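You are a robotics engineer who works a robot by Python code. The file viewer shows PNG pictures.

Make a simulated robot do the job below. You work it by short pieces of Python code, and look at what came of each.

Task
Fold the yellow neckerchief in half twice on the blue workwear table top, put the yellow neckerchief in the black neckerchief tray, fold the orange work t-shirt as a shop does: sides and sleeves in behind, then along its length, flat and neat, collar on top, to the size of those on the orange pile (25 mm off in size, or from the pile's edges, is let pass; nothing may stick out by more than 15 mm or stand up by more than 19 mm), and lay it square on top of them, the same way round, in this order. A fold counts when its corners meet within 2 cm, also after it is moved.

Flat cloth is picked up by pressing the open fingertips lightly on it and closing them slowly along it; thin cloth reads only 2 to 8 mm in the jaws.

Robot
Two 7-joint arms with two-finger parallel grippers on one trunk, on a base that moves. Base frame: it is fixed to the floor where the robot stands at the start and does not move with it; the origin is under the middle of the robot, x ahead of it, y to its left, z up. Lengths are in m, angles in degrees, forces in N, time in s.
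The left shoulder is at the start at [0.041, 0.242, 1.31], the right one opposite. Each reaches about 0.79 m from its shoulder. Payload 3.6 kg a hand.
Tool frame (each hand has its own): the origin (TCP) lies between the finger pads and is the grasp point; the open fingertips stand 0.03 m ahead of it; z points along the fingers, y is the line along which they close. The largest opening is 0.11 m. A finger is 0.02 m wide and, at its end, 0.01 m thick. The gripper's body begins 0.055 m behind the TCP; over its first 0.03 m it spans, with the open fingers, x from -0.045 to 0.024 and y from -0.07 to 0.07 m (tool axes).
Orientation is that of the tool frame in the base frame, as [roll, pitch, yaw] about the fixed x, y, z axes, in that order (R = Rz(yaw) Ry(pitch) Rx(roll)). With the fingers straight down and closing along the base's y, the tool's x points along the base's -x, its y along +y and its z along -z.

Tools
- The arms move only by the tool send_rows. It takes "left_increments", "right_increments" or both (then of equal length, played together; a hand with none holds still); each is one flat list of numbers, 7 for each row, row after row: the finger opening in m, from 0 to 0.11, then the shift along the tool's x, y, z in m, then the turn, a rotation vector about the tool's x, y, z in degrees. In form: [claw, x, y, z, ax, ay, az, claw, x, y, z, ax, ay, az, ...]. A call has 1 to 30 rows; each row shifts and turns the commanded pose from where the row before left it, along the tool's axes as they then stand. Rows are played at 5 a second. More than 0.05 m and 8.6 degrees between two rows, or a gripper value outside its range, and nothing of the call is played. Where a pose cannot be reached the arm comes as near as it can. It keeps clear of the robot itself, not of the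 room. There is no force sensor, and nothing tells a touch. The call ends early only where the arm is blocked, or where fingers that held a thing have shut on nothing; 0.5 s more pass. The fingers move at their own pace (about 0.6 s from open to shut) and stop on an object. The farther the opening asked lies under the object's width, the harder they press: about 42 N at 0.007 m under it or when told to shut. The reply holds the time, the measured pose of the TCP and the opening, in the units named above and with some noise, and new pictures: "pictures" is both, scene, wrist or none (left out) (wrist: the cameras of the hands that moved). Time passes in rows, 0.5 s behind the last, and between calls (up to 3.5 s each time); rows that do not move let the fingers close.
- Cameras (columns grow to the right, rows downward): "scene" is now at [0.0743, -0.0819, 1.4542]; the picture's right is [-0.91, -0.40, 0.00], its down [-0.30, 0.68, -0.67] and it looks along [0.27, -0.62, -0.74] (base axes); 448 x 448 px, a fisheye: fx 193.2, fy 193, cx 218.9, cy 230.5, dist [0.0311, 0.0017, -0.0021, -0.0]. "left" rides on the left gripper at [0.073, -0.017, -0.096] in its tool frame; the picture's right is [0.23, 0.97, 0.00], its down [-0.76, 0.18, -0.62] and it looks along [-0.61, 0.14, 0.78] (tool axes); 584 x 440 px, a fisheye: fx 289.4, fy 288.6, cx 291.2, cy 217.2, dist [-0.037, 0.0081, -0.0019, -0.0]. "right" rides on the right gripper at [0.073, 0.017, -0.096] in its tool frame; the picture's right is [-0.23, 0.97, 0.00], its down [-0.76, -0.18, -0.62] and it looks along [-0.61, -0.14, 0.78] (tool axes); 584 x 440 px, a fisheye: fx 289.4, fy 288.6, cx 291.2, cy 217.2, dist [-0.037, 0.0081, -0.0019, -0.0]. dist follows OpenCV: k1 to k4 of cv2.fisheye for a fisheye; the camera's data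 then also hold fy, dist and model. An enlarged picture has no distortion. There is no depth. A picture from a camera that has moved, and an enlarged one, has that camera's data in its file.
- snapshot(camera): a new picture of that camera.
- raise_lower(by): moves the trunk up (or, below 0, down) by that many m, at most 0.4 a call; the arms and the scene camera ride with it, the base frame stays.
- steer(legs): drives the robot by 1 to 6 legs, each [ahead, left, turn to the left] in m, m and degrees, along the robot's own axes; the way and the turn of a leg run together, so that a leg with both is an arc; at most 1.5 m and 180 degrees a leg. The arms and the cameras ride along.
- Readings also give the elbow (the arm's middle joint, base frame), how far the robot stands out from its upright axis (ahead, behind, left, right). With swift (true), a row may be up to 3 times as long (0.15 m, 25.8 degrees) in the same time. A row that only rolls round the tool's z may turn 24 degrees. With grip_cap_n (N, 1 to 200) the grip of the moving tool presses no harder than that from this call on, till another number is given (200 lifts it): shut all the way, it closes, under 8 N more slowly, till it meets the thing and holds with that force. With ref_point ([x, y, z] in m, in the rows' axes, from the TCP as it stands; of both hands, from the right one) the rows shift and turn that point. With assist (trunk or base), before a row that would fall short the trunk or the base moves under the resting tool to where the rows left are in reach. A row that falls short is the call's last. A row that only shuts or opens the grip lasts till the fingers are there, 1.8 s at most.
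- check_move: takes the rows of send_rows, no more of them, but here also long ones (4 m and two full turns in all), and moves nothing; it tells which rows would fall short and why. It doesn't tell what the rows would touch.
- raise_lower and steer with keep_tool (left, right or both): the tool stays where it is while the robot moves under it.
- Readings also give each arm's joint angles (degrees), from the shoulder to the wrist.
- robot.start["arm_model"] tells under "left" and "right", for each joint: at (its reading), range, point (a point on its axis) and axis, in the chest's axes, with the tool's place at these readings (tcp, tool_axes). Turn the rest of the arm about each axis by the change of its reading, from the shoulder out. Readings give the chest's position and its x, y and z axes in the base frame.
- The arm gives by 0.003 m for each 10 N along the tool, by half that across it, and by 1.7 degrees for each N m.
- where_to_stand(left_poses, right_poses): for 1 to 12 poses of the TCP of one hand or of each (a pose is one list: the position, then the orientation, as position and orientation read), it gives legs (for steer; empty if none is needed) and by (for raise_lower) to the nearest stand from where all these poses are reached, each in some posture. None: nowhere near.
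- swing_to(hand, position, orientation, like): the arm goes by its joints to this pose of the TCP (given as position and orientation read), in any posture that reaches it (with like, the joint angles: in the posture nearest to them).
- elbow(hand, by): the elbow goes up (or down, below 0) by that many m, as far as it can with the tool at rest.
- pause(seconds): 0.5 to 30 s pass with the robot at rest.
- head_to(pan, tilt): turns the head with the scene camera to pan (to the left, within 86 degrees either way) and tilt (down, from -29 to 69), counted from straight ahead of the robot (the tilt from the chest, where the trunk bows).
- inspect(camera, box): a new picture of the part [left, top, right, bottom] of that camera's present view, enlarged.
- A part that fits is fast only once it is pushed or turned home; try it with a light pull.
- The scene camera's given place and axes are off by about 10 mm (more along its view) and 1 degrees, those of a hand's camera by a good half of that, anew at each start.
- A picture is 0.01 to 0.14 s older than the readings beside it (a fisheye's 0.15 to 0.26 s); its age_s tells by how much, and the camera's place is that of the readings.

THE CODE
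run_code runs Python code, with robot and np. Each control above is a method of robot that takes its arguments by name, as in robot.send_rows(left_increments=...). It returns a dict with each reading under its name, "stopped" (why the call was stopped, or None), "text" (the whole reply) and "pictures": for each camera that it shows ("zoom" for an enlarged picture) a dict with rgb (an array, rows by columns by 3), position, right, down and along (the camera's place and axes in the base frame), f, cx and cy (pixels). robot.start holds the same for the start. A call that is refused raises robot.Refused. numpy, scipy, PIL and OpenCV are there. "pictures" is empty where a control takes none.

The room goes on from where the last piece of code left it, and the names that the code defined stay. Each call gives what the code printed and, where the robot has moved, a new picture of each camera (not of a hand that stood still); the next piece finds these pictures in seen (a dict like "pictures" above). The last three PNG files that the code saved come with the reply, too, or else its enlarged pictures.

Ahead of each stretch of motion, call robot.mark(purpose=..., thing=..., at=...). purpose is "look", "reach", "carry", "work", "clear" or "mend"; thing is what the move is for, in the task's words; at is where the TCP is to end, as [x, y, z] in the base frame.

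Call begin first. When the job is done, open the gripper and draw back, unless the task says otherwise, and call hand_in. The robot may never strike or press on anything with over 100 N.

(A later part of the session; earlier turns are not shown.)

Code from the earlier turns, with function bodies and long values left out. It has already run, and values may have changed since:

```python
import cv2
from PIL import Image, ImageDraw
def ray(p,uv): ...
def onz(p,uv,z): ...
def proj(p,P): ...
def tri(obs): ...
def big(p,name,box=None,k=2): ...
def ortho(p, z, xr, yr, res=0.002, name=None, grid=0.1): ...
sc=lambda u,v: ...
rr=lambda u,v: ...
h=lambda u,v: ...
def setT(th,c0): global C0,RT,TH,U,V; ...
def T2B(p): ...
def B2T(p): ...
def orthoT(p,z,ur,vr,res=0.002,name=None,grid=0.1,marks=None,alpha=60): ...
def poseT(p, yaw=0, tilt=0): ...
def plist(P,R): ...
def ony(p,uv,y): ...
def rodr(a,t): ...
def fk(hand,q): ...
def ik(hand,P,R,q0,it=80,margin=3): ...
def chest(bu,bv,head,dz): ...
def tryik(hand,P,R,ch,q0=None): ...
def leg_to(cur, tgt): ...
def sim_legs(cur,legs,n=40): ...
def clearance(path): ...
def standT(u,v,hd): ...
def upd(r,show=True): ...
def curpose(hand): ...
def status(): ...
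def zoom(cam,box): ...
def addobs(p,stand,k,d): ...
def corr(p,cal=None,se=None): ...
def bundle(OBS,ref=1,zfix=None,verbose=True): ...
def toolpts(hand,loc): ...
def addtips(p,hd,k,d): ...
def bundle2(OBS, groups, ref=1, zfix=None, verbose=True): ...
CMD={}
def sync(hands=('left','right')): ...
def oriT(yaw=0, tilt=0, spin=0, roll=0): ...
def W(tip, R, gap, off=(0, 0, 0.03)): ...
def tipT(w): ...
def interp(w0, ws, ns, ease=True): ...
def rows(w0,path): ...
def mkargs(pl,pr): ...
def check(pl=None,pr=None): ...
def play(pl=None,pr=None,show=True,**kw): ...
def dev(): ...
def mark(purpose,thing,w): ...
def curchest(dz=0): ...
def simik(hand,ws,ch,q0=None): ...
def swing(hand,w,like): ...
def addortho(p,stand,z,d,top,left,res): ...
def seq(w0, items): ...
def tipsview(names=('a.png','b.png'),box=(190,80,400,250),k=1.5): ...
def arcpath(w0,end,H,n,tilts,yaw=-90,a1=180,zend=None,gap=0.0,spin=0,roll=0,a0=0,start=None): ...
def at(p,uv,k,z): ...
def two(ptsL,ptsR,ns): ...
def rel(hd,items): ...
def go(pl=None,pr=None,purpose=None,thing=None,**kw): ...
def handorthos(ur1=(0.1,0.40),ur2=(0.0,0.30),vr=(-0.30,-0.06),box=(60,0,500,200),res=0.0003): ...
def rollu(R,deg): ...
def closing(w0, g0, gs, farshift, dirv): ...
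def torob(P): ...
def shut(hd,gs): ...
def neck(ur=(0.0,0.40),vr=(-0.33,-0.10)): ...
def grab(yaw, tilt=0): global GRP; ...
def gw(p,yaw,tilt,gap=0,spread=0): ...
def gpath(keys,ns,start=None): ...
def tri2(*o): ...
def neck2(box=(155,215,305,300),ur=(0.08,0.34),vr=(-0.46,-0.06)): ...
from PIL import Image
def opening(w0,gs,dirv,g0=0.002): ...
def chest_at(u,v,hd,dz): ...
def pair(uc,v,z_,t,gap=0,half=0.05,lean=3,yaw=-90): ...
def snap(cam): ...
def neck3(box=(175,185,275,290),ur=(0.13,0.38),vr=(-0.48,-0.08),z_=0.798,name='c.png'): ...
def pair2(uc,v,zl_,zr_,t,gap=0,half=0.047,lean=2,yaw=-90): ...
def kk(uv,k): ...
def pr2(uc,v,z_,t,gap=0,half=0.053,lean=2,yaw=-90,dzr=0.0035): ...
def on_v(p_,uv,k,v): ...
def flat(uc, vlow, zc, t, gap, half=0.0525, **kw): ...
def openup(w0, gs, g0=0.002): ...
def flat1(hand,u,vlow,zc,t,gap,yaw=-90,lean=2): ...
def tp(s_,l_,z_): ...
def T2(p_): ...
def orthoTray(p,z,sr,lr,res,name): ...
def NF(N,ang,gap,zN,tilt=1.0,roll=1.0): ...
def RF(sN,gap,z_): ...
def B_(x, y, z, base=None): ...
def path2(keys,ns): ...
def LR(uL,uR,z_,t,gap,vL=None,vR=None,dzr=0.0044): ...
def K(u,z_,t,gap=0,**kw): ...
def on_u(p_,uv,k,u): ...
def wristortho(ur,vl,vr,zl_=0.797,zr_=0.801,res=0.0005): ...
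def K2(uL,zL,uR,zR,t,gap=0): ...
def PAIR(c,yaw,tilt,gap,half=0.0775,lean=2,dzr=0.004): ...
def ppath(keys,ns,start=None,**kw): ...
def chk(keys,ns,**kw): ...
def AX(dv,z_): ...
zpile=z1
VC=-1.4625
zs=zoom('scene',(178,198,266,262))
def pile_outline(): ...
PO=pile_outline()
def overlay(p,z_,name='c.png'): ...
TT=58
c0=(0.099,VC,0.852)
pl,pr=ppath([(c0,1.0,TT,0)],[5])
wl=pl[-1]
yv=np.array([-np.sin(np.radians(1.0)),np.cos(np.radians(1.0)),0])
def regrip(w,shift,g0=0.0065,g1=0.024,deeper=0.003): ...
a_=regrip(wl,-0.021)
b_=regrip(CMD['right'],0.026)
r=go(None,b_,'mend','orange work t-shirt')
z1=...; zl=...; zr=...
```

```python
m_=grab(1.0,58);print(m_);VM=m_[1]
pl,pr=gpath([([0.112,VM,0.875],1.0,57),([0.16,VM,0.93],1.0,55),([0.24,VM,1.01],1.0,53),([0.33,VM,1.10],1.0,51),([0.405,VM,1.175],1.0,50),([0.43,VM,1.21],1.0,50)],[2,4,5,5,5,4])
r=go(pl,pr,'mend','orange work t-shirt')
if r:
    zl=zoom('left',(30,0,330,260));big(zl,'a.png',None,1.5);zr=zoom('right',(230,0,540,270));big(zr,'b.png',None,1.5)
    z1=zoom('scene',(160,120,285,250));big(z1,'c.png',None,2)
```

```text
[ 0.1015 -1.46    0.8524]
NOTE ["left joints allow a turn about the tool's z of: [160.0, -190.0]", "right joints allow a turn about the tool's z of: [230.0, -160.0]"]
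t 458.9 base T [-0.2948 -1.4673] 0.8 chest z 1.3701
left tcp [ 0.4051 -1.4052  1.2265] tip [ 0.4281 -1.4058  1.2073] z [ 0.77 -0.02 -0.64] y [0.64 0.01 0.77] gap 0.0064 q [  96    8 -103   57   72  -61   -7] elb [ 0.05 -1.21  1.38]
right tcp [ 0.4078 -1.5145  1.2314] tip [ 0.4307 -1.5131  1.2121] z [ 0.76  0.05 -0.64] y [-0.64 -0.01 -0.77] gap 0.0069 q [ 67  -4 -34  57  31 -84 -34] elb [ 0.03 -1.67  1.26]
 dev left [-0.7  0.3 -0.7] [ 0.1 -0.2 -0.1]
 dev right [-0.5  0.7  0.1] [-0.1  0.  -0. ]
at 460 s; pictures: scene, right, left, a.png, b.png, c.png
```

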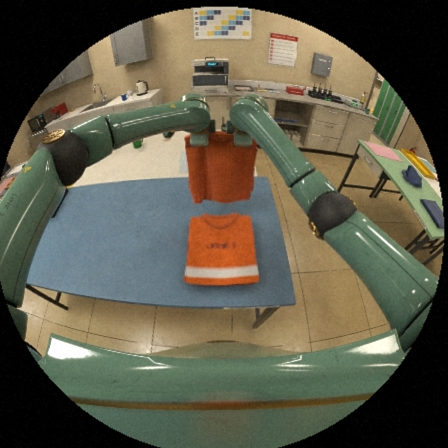

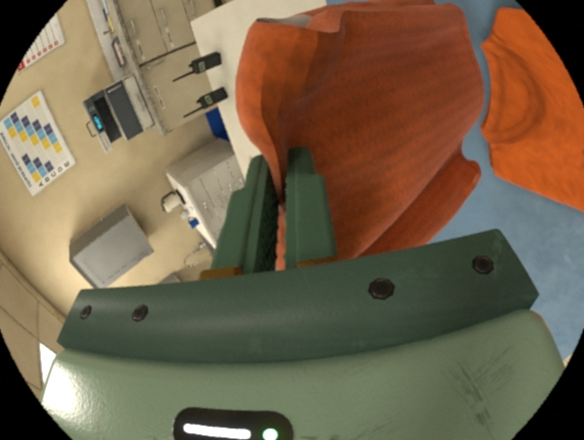

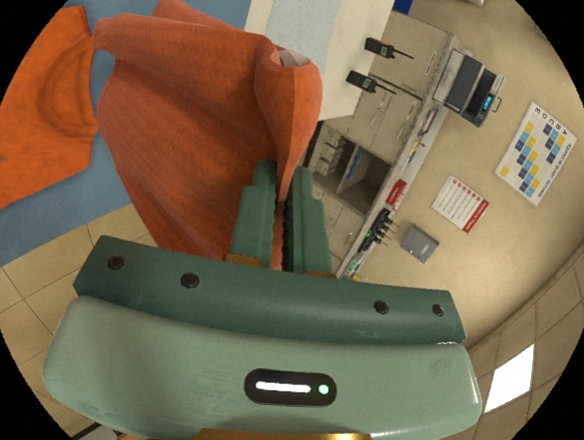

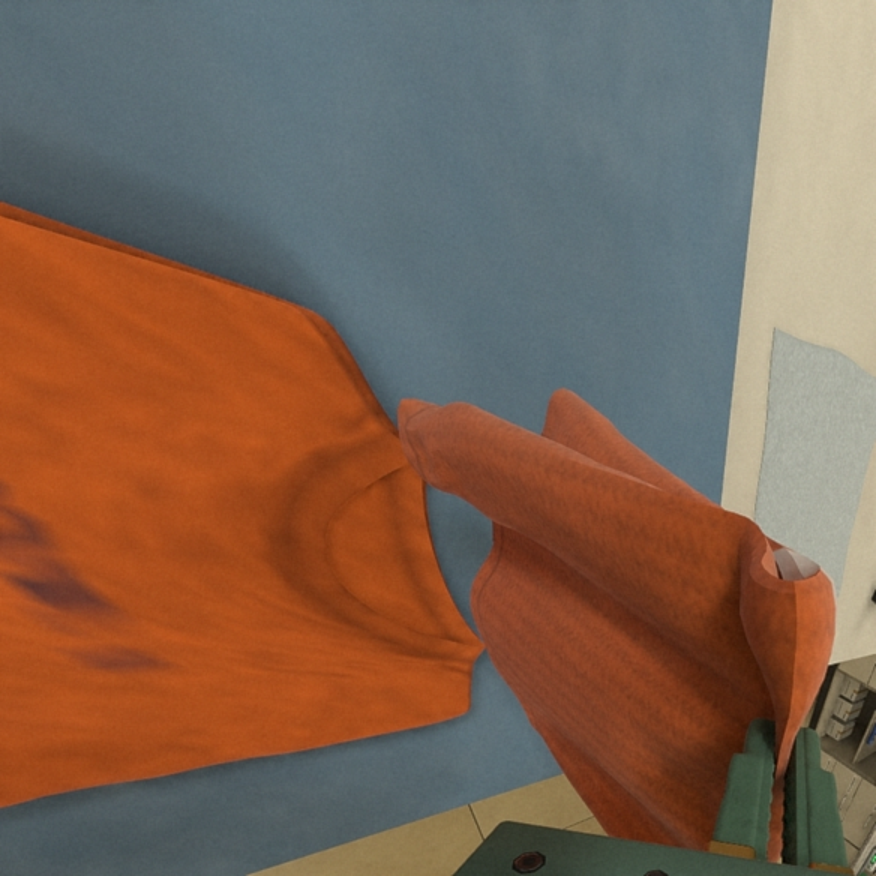

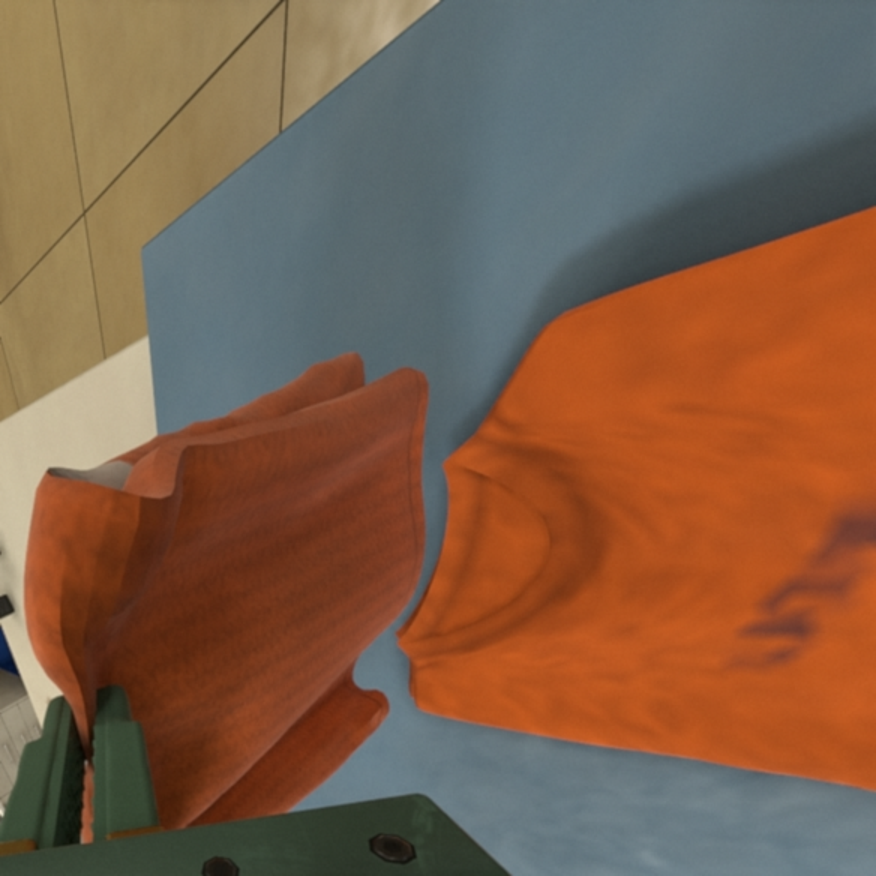

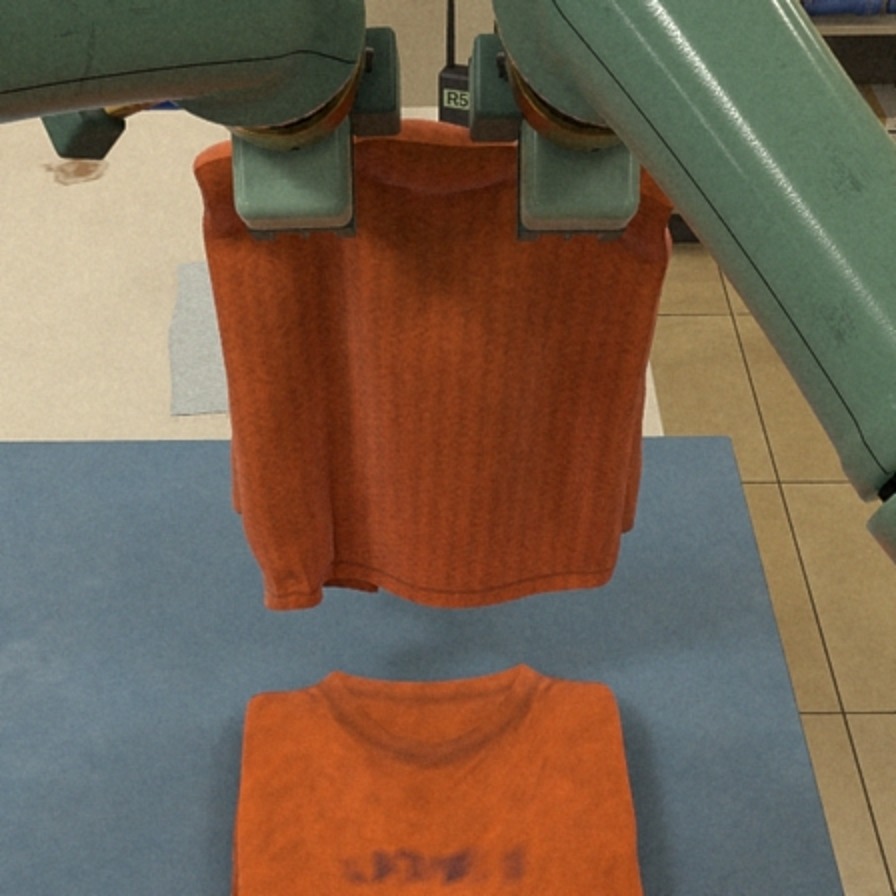

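```python
print('L sh',tri2((z1,(238,514),2),(zl,(560,390),1.5)),'R sh',tri2((z1,(630,531),2),(zr,(355,352),1.5)))
print('hem L',tri2((z1,(266,607),2),(zl,(401,401),1.5)),'hem R',tri2((z1,(610,584),2),(zr,(424,372),1.5)))
print('groove',tri2((z1,(330,585),2),(zr,(353,678),1.5)),'bulge',at(z1,(450,607),2,0.895))
za=zoom('scene',(185,170,260,215));big(za,'c.png',None,2)
zl=zoom('left',(80,0,230,150));big(zl,'a.png',None,1.5);zr=zoom('right',(370,0,500,190));big(zr,'b.png',None,1.5)
```

```text
L sh (array([ 0.4822, -1.3155,  0.9331]), array([0.0003, 0.0003])) R sh (array([ 0.4847, -1.6028,  0.9146]), array([0.0011, 0.0011]))
hem L (array([ 0.4014, -1.3425,  0.9184]), array([0.0009, 0.0009])) hem R (array([ 0.4488, -1.5855,  0.8958]), array([0.0028, 0.0028]))
groove (array([ 0.441 , -1.3807,  0.9041]), array([0.0031, 0.0031])) bulge [ 0.4247 -1.4705  0.895 ]
at 460 s; pictures: c.png, a.png, b.png
```

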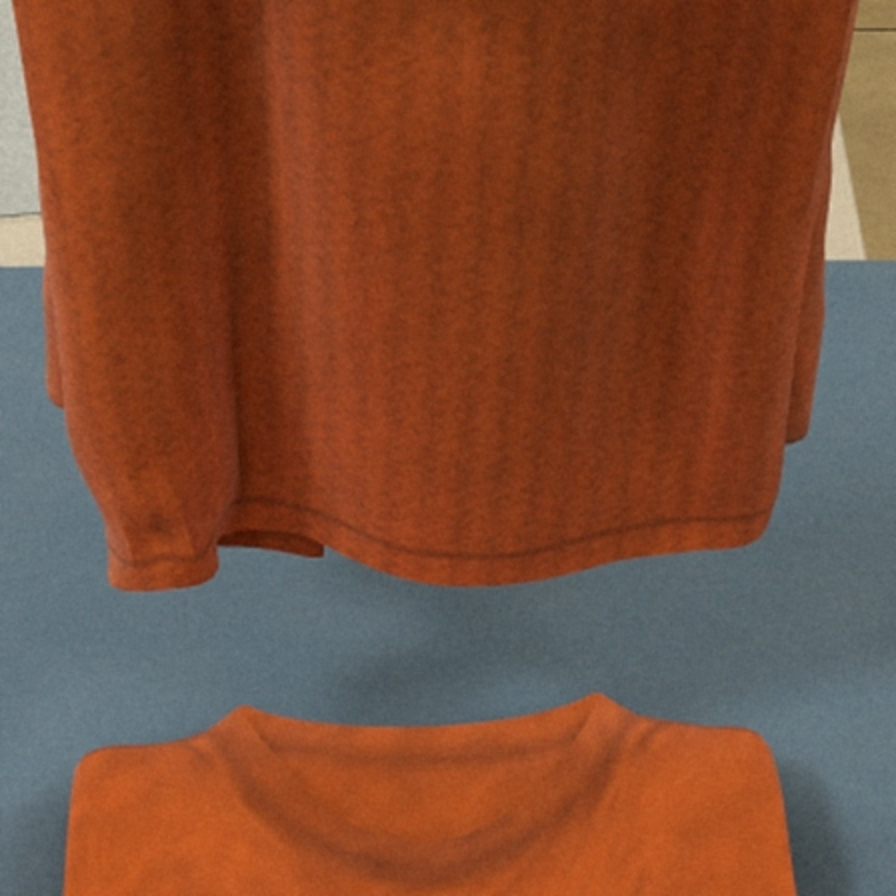

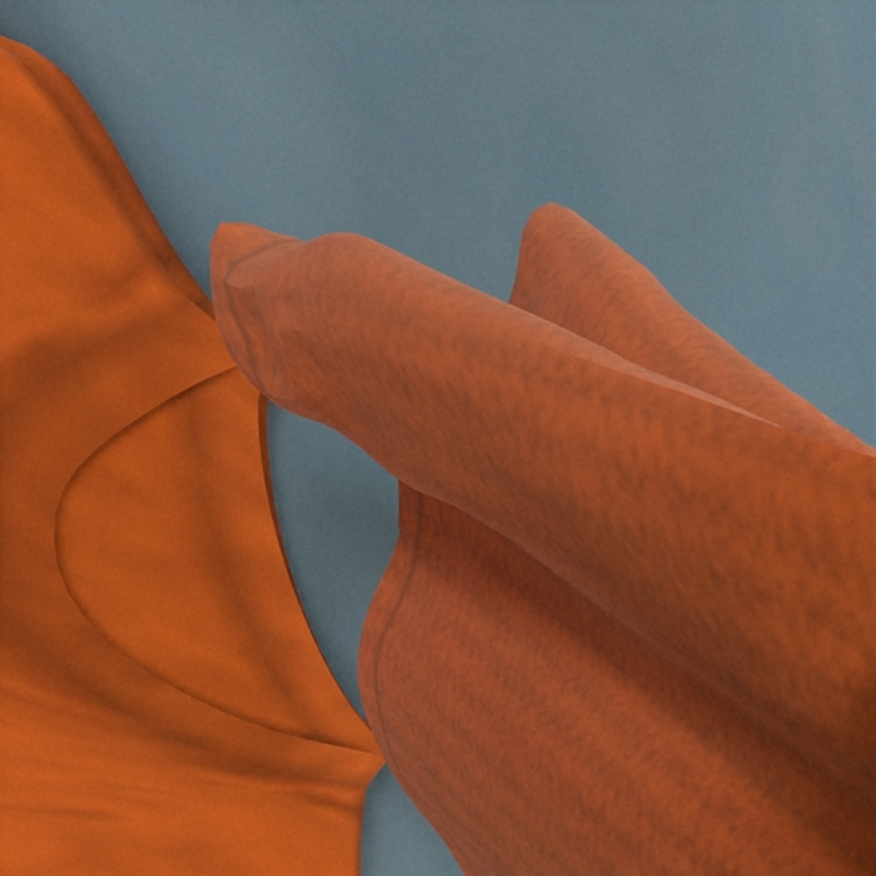

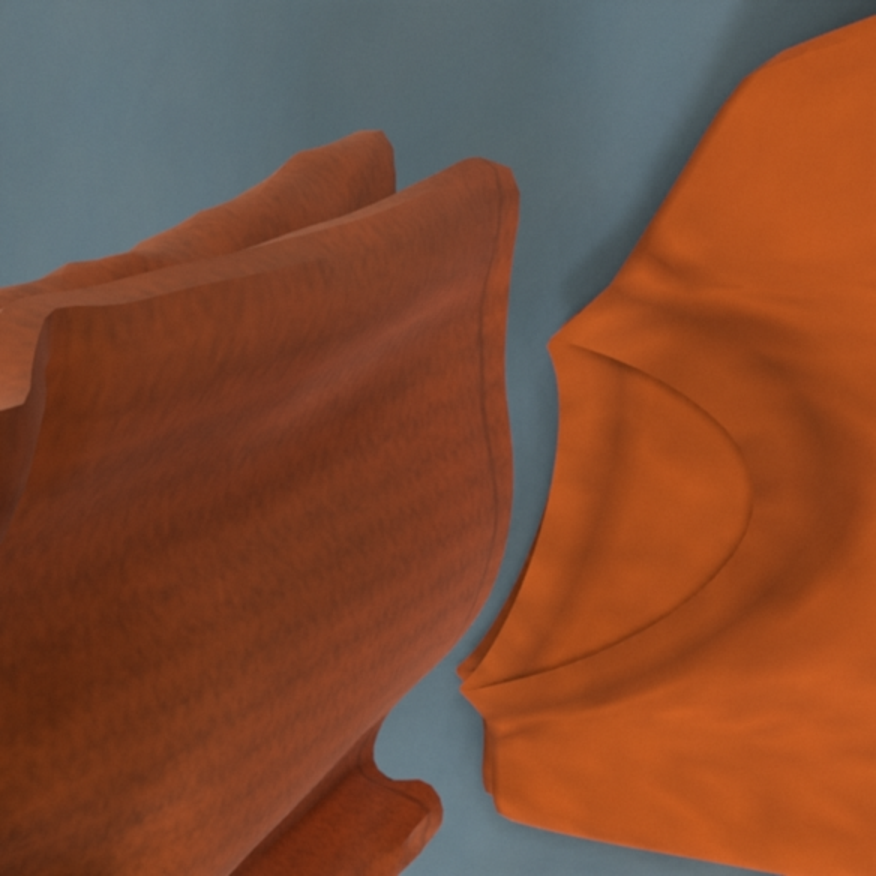

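```python
VM=-1.4595
def GK(u,z_,t,yaw=1.0,sp=0.005,v=None): return ([u,VM if v is None else v,z_],yaw,t,0,sp)
pl,pr=gpath([GK(0.44,1.175,52,sp=0.004),GK(0.435,1.135,52),GK(0.372,1.103,51),GK(0.295,1.055,50),GK(0.215,0.982,50)],[4,3,5,6,7])
r=go(pl,pr,'mend','orange work t-shirt')
if r:
    zl=zoom('left',(130,0,430,260));big(zl,'a.png',None,1.5);zr=zoom('right',(150,0,450,260));big(zr,'b.png',None,1.5)
    z1=zoom('scene',(160,170,285,300));big(z1,'c.png',None,2)
```

```text
NOTE ["left joints allow a turn about the tool's z of: [240.0, -210.0]", "right joints allow a turn about the tool's z of: [60.0, -240.0]"]
t 465.2 base T [-0.2948 -1.4673] 0.8 chest z 1.37
left tcp [ 0.19   -1.4019  0.9989] tip [ 0.213  -1.4026  0.9796] z [ 0.76 -0.02 -0.64] y [0.64 0.01 0.76] gap 0.0064 q [  74   19 -116   99   36  -85   46] elb [ 0.02 -1.15  1.26]
right tcp [ 0.1926 -1.517   1.003 ] tip [ 0.2155 -1.5156  0.9836] z [ 0.76  0.05 -0.65] y [-0.65 -0.01 -0.76] gap 0.0069 q [ 21  10 -48  99   8 -83 -15] elb [-0.14 -1.74  1.08]
 dev left [-0.8  0.5 -0.4] [-0.   0.1 -0.2]
 dev right [-0.8  0.3 -0.3] [-0.1  0.2 -0. ]
at 466 s; pictures: scene, right, left, a.png, b.png, c.png
```

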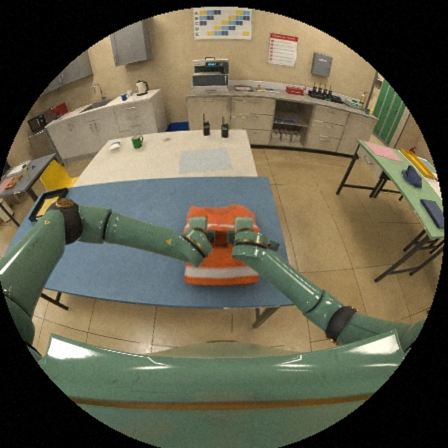

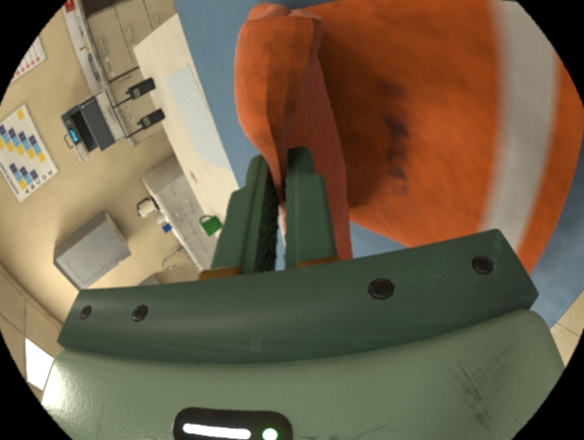

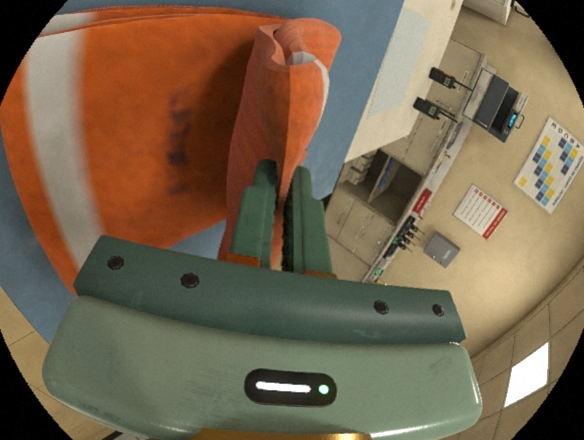

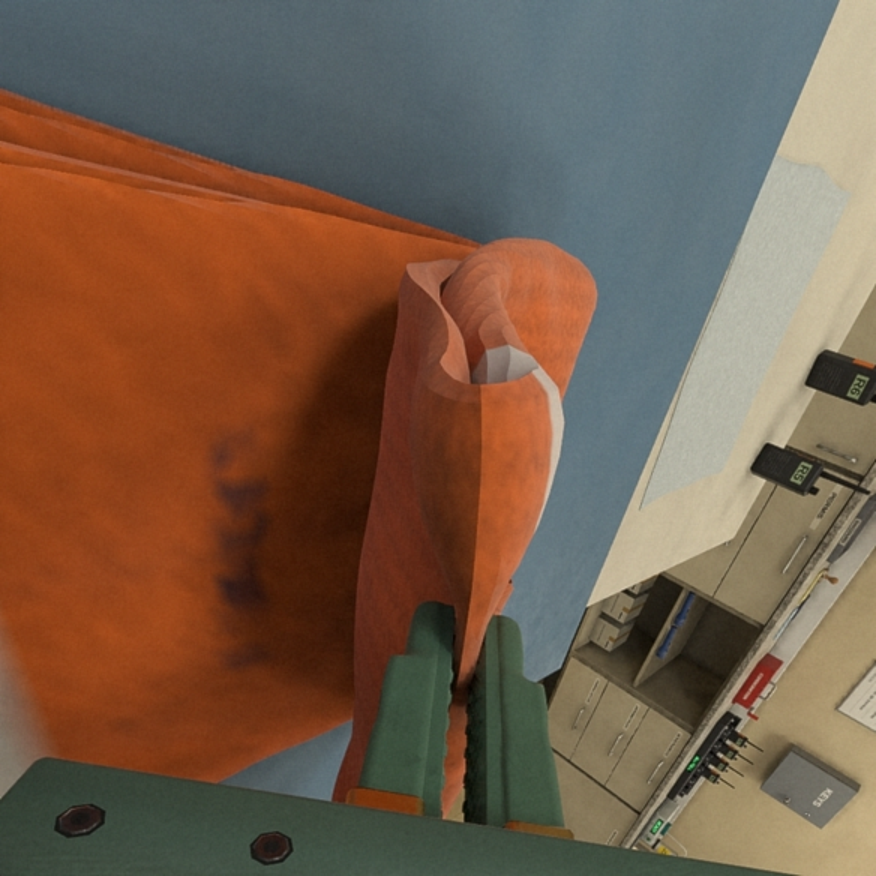

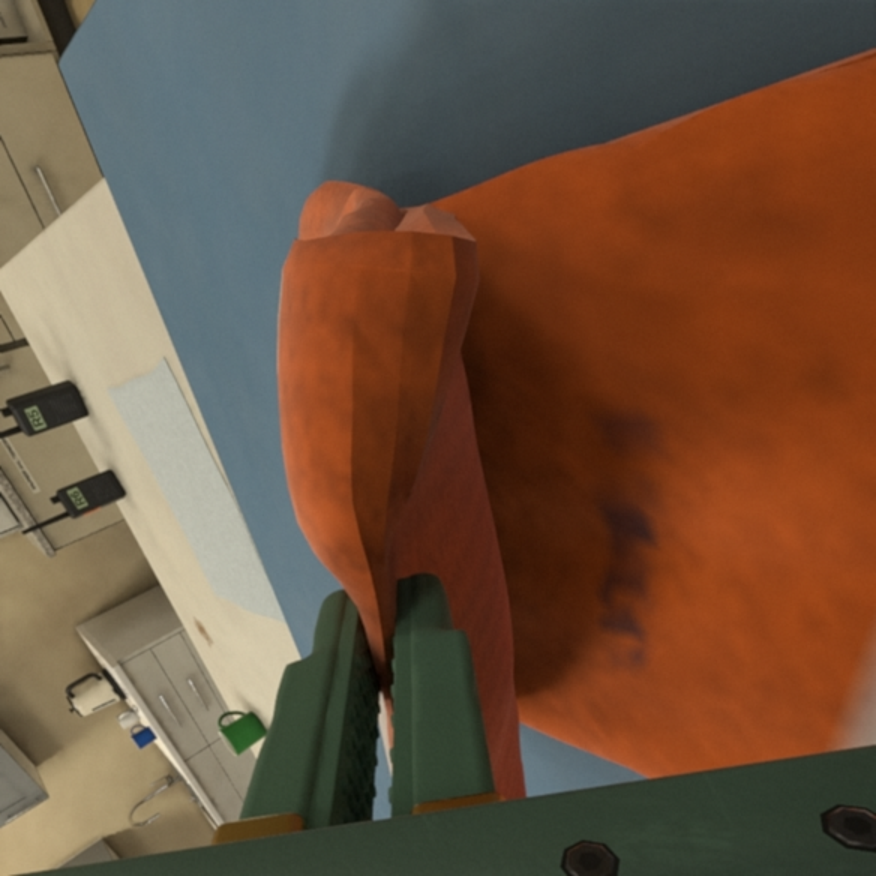

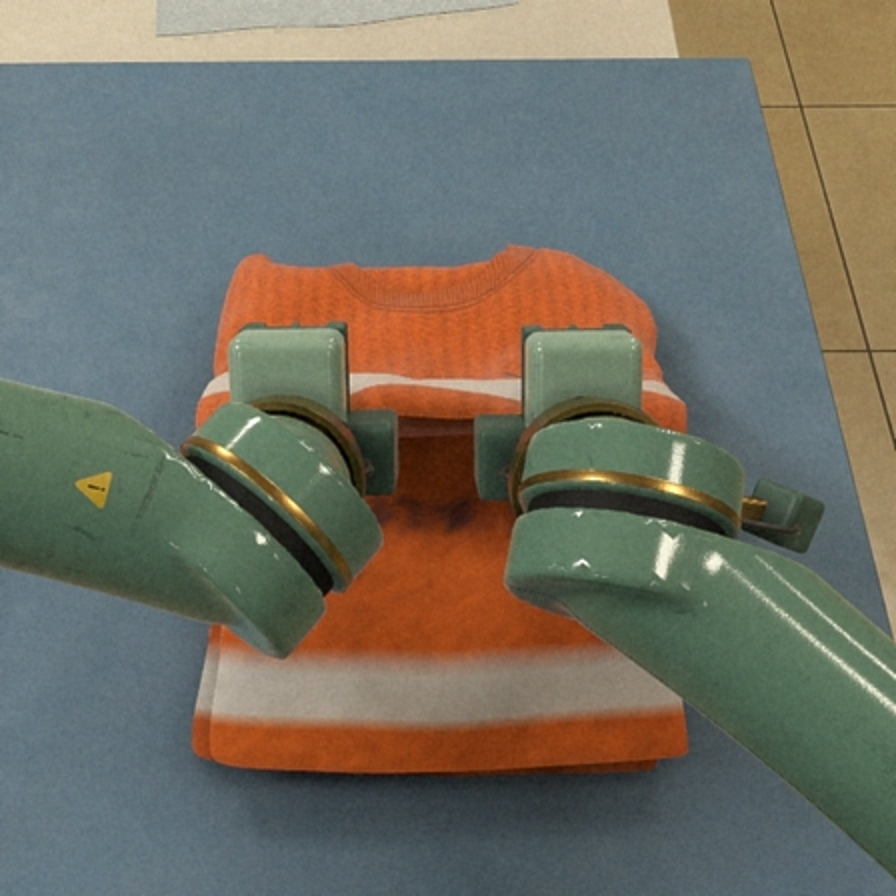

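```python
pl,pr=gpath([GK(0.156,0.90,51),GK(0.127,0.868,53),GK(0.101,0.856,55)],[7,4,5])
r=go(pl,pr,'mend','orange work t-shirt')
if r:
    zl=zoom('left',(170,0,500,290));big(zl,'a.png',None,1.5);zr=zoom('right',(70,0,400,290));big(zr,'b.png',None,1.5)
    z1=zoom('scene',(160,185,285,310));overlay(z1,0.855)
```

```text
NOTE ["left joints allow a turn about the tool's z of: [260.0, -190.0]", "right joints allow a turn about the tool's z of: [100.0, -260.0]"]
t 473.9 base T [-0.2948 -1.4673] 0.8 chest z 1.3699
left tcp [ 0.0748 -1.4017  0.8716] tip [ 0.0994 -1.4024  0.8544] z [ 0.82 -0.02 -0.57] y [0.57 0.01 0.82] gap 0.0064 q [  51   14 -123   90   15  -96   64] elb [-0.05 -1.17  1.16]
right tcp [ 0.0771 -1.5171  0.8756] tip [ 0.1016 -1.5155  0.8584] z [ 0.82  0.05 -0.57] y [-0.58 -0.01 -0.82] gap 0.0069 q [  5  14 -59  91 -26 -65   6] elb [-0.23 -1.76  1.06]
 dev left [-0.5  0.7  0.4] [-0.2 -0.1 -0.2]
 dev right [-0.5  0.4  0.4] [0.2 0.1 0.1]
at 475 s; pictures: scene, right, left, a.png, b.png, c.png
```

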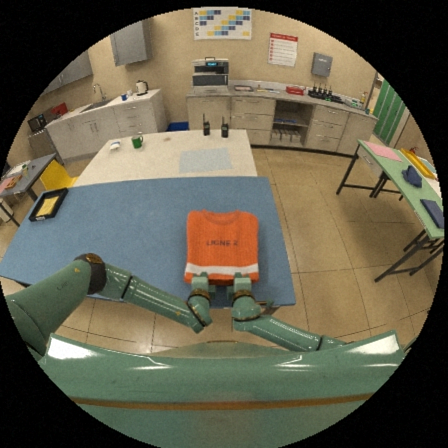

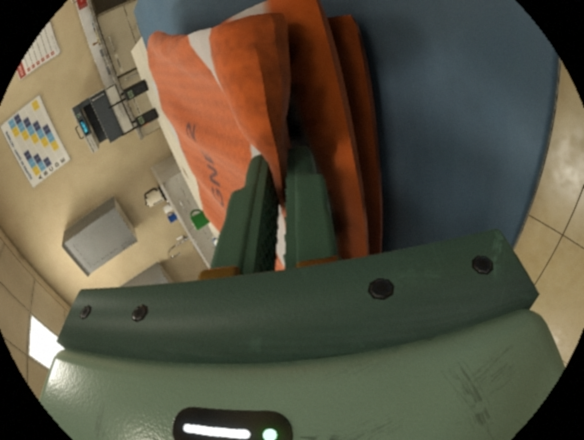

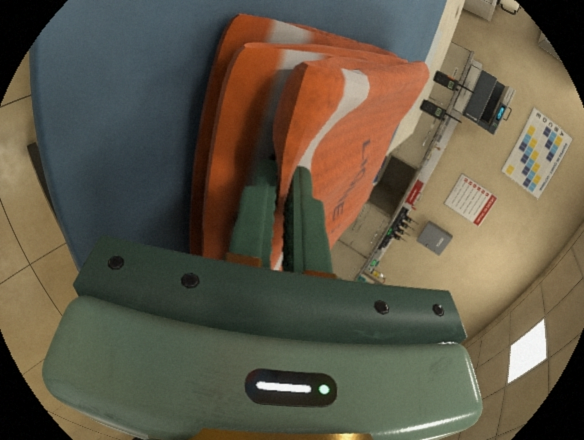

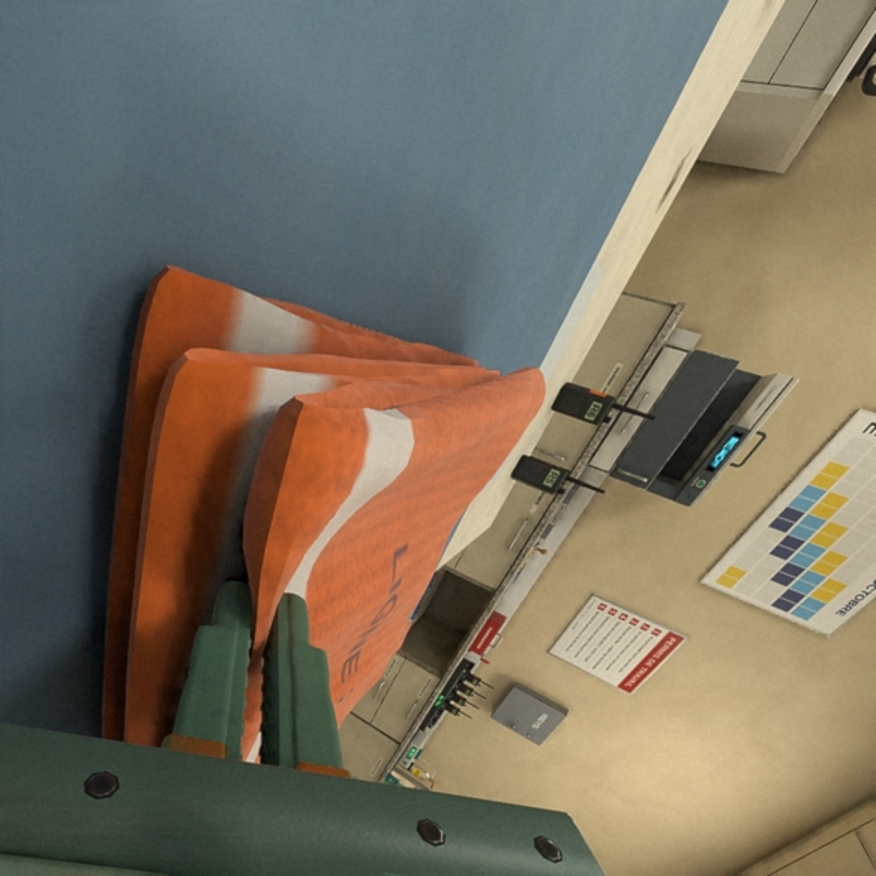

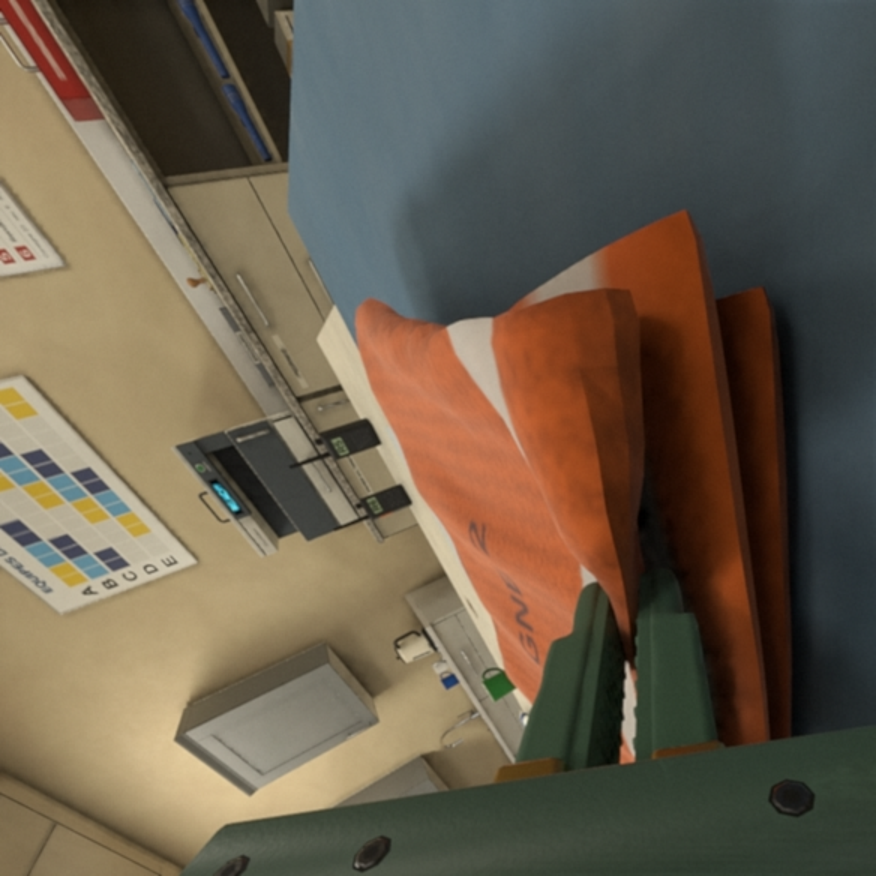

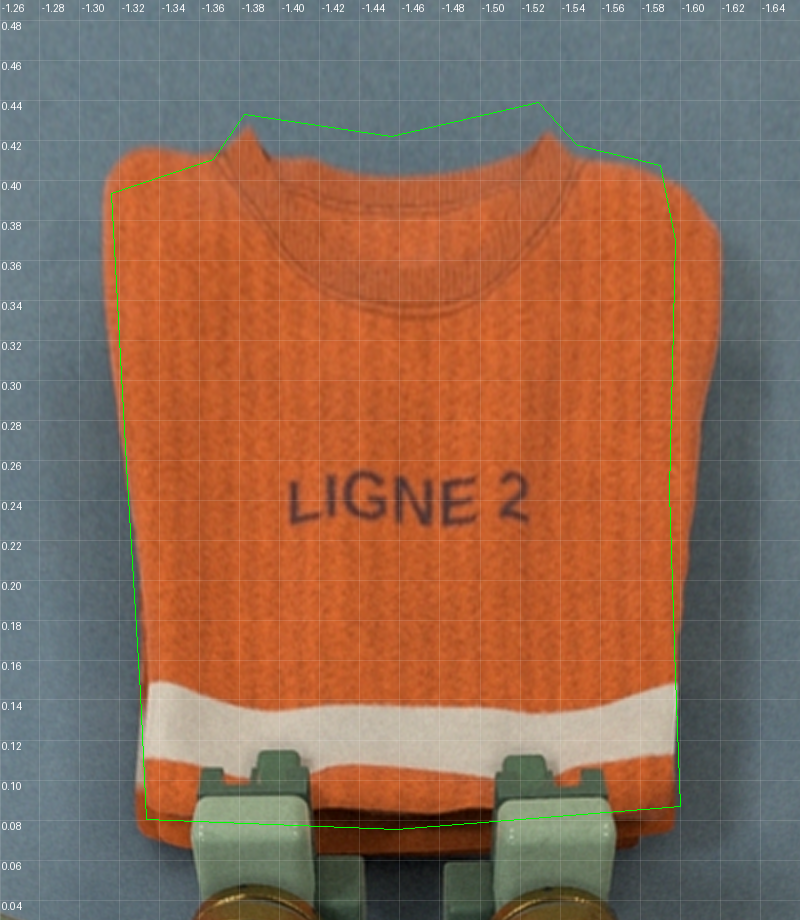

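```python
pl,pr=gpath([GK(0.102,0.850,56)],[2])
pl+=openup(pl[-1],[0.018,0.03],0.0065); pr+=openup(pr[-1],[0.018,0.03],0.007)
it=[((-d,0,dz),0.03) for d,dz in [(0.005,0.0),(0.013,0.0),(0.023,0.001),(0.034,0.004),(0.044,0.012),(0.048,0.028)]]
pl+=seq(pl[-1],it); pr+=seq(pr[-1],it)
a_=[W((0.075,-1.385,0.925),oriT(1,40,-90,-2),0.02),W((0.17,-1.33,0.94),oriT(1,20,-90,-2),0.0)]
b_=[W((0.075,-1.535,0.929),oriT(1,40,90,2),0.02),W((0.17,-1.59,0.944),oriT(1,20,90,2),0.0)]
pl+=interp(pl[-1],a_,[4,6]);pr+=interp(pr[-1],b_,[4,6])
r=go(pl,pr,'clear','orange work t-shirt')
if r:
    zl=zoom('left',(120,30,500,290));big(zl,'a.png',None,1.5);zr=zoom('right',(70,30,450,290));big(zr,'b.png',None,1.5)
    z1=zoom('scene',(160,185,285,310));overlay(z1,0.855)
```

```text
NOTE ["left joints allow a turn about the tool's z of: [200.0, -170.0]", "right joints allow a turn about the tool's z of: [50.0, -180.0]"]
t 483.7 base T [-0.2948 -1.4673] 0.8 chest z 1.3702
left tcp [ 0.1593 -1.3289  0.9682] tip [ 0.1696 -1.3297  0.94  ] z [ 0.34 -0.03 -0.94] y [0.94 0.02 0.34] gap 0.0 q [  76   31 -111   99   67  -70   15] elb [-0.   -1.08  1.28]
right tcp [ 0.159  -1.5909  0.9721] tip [ 0.1692 -1.5896  0.9439] z [ 0.34  0.04 -0.94] y [-0.94 -0.02 -0.34] gap 0.0 q [  18    8  -28  100   44 -112  -25] elb [-0.15 -1.74  1.08]
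 dev left [-0.4  0.3  0. ] [ 0.1 -0.1 -0. ]
 dev right [-0.8  0.4 -0.1] [0.1 0.1 0.1]
at 484 s; pictures: scene, right, left, a.png, b.png, c.png
```

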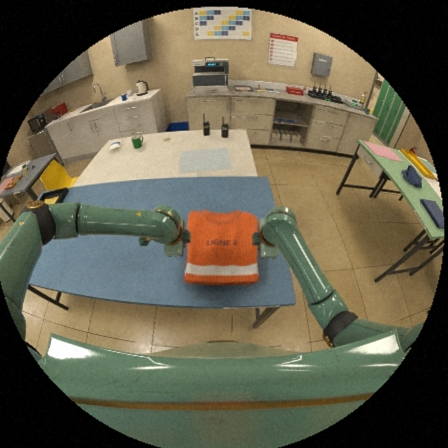

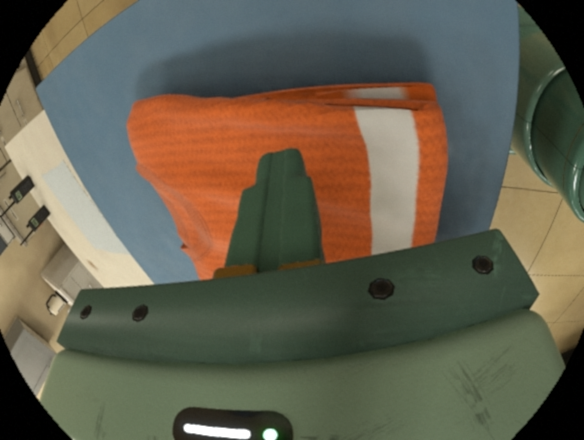

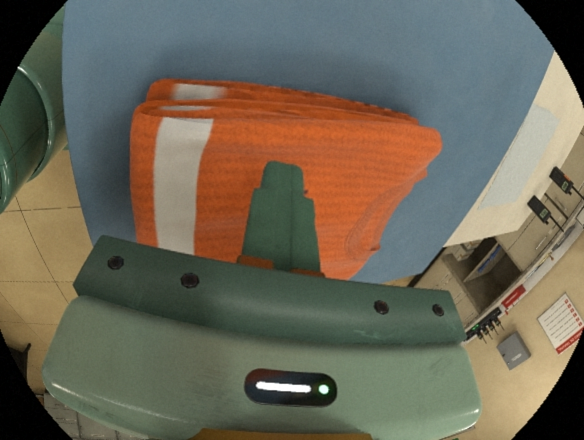

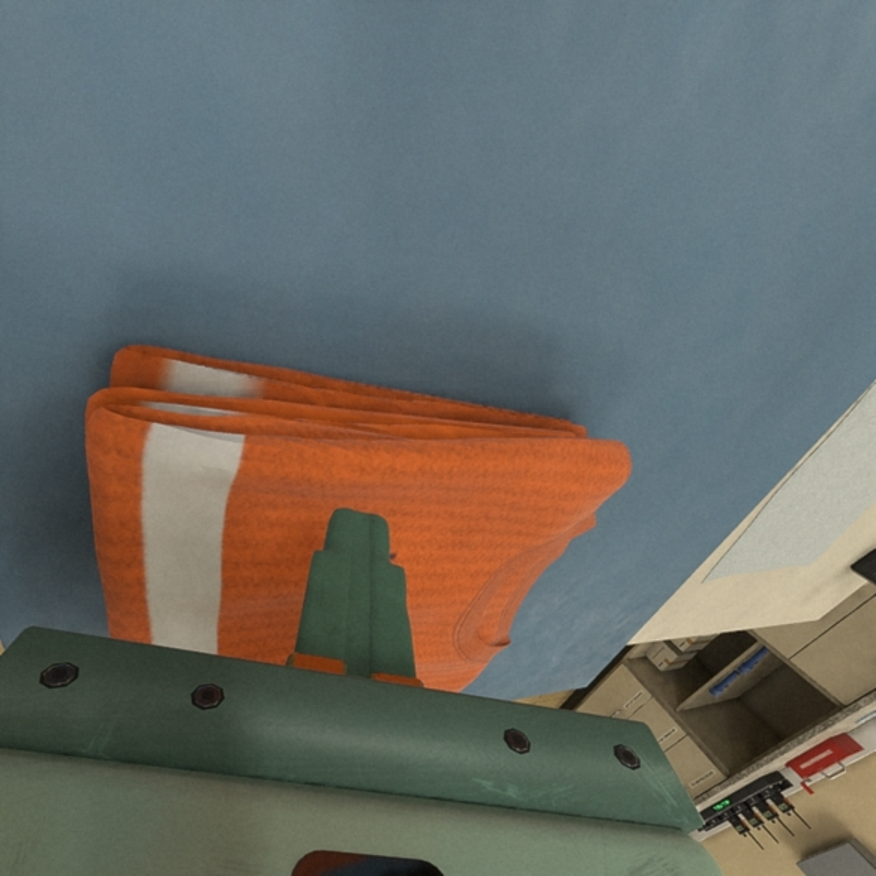

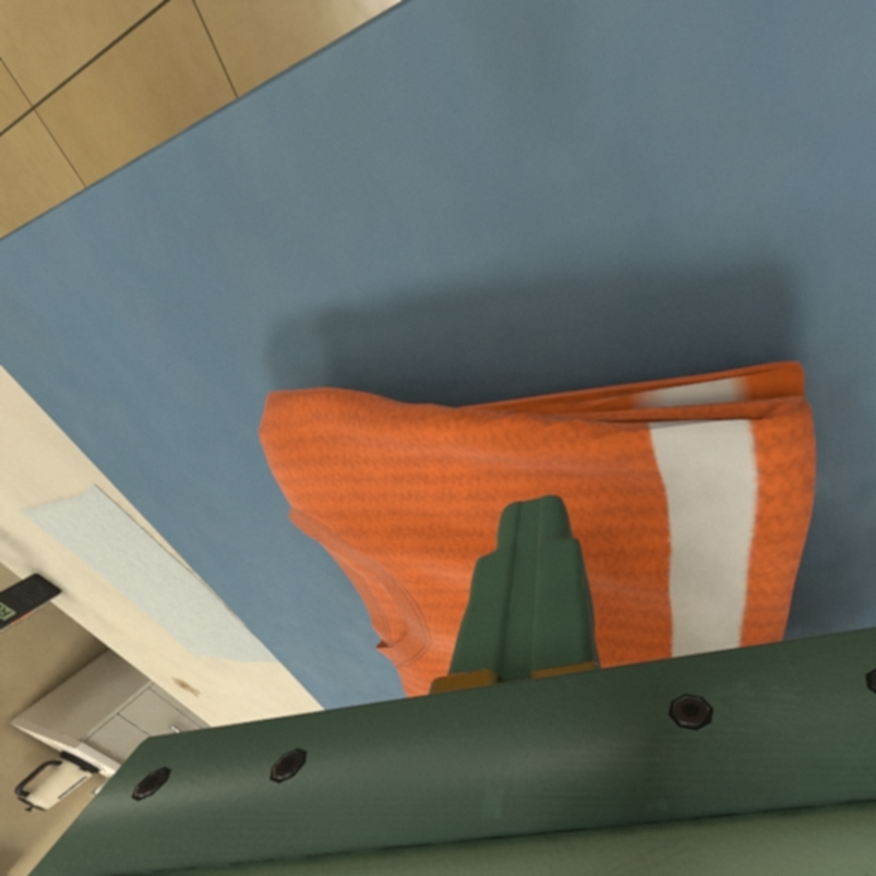

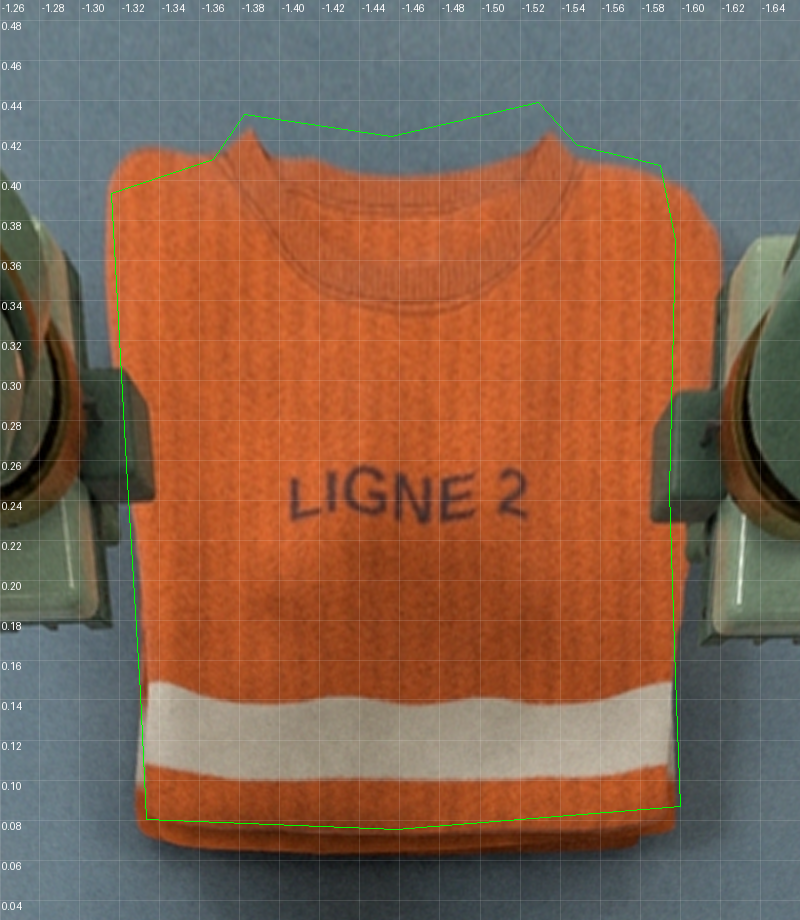

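```python
from scipy.ndimage import gaussian_filter as gf
def sweep(pa,pb,zs_,ur=(0.06,0.45),vr=(-1.64,-1.29),res=0.001,s1=1.2,s2=7,win=9,offb=(0,0,0)):
    sc=[]
    def prep(p,z_,off=(0,0,0)):
        im=orthoT([corr(q) for q in (p if isinstance(p,list) else [p])],z_+off[2],(ur[0]+off[0],ur[1]+off[0]),(vr[0]+off[1],vr[1]+off[1]),res).astype(float)[:int(round((ur[1]-ur[0])/res)),:int(round((vr[1]-vr[0])/res))]
        m=(im[...,0]>im[...,2]*1.08)&(im[...,0]>im[...,1]*1.02)&(im.sum(-1)>40)
        g=np.log(im[...,0]+im[...,1]+5);w=m.astype(float)
        f=(gf(g*w,s1)/(gf(w,s1)+1e-6)-gf(g*w,s2)/(gf(w,s2)+1e-6))*w
        return np.tanh(f/0.04),m
    for z_ in zs_:
        A,ma=prep(pa,z_);B,mb=prep(pb,z_,offb);w=(ma&mb).astype(float)
        n=gf(A*B*w,win)/np.sqrt(gf(A*A*w,win)*gf(B*B*w,win)+1e-9);n[gf(w,win)<0.4]=-1;n[w==0]=-1;sc.append(n)
    return np.array(sc)
def showh(sc,zs_,name,thr=0.45,lo=0.835,hi=0.88,ur=(0.06,0.45),vr=(-1.64,-1.29)):
    b=sc.argmax(0);H=np.array(zs_)[b];q=sc.max(0)
    im=cv2.applyColorMap(((H-lo)/(hi-lo)*255).clip(0,255).astype(np.uint8),cv2.COLORMAP_JET)[...,::-1].copy();im[q<thr]=60
    I=Image.fromarray(im).resize((im.shape[1]*2,im.shape[0]*2),Image.NEAREST);d=ImageDraw.Draw(I)
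    for i in range(10,im.shape[0],20):
        for j in range(10,im.shape[1],20):
            if q[i,j]>=thr: d.text((2*j-9,2*i-5),f'{H[i,j]*1000-800:.0f}',fill=(0,0,0))
    for i in range(10,im.shape[0],40): d.text((0,2*i-5),f'{ur[1]-i*0.001:.2f}',fill=(255,255,255))
    for j in range(10,im.shape[1],40): d.text((2*j-12,0),f'{vr[1]-j*0.001:.2f}',fill=(255,255,255))
    I.save(name);return H,q
zs1=zoom('scene',(178,205,266,292))
L1=zoom('left',(120,90,300,270));L2=zoom('left',(270,100,450,280));R1=zoom('right',(115,80,300,280));R2=zoom('right',(280,80,460,260))
ZS=np.arange(0.830,0.890,0.001)
scL=sweep(zs1,[L1,L2],ZS);scR=sweep(zs1,[R1,R2],ZS)
HL,qL=showh(scL,ZS,'a.png');HR,qR=showh(scR,ZS,'b.png');big(zs1,'c.png',None,2)
```

```text
at 484 s; pictures: a.png, b.png, c.png
```

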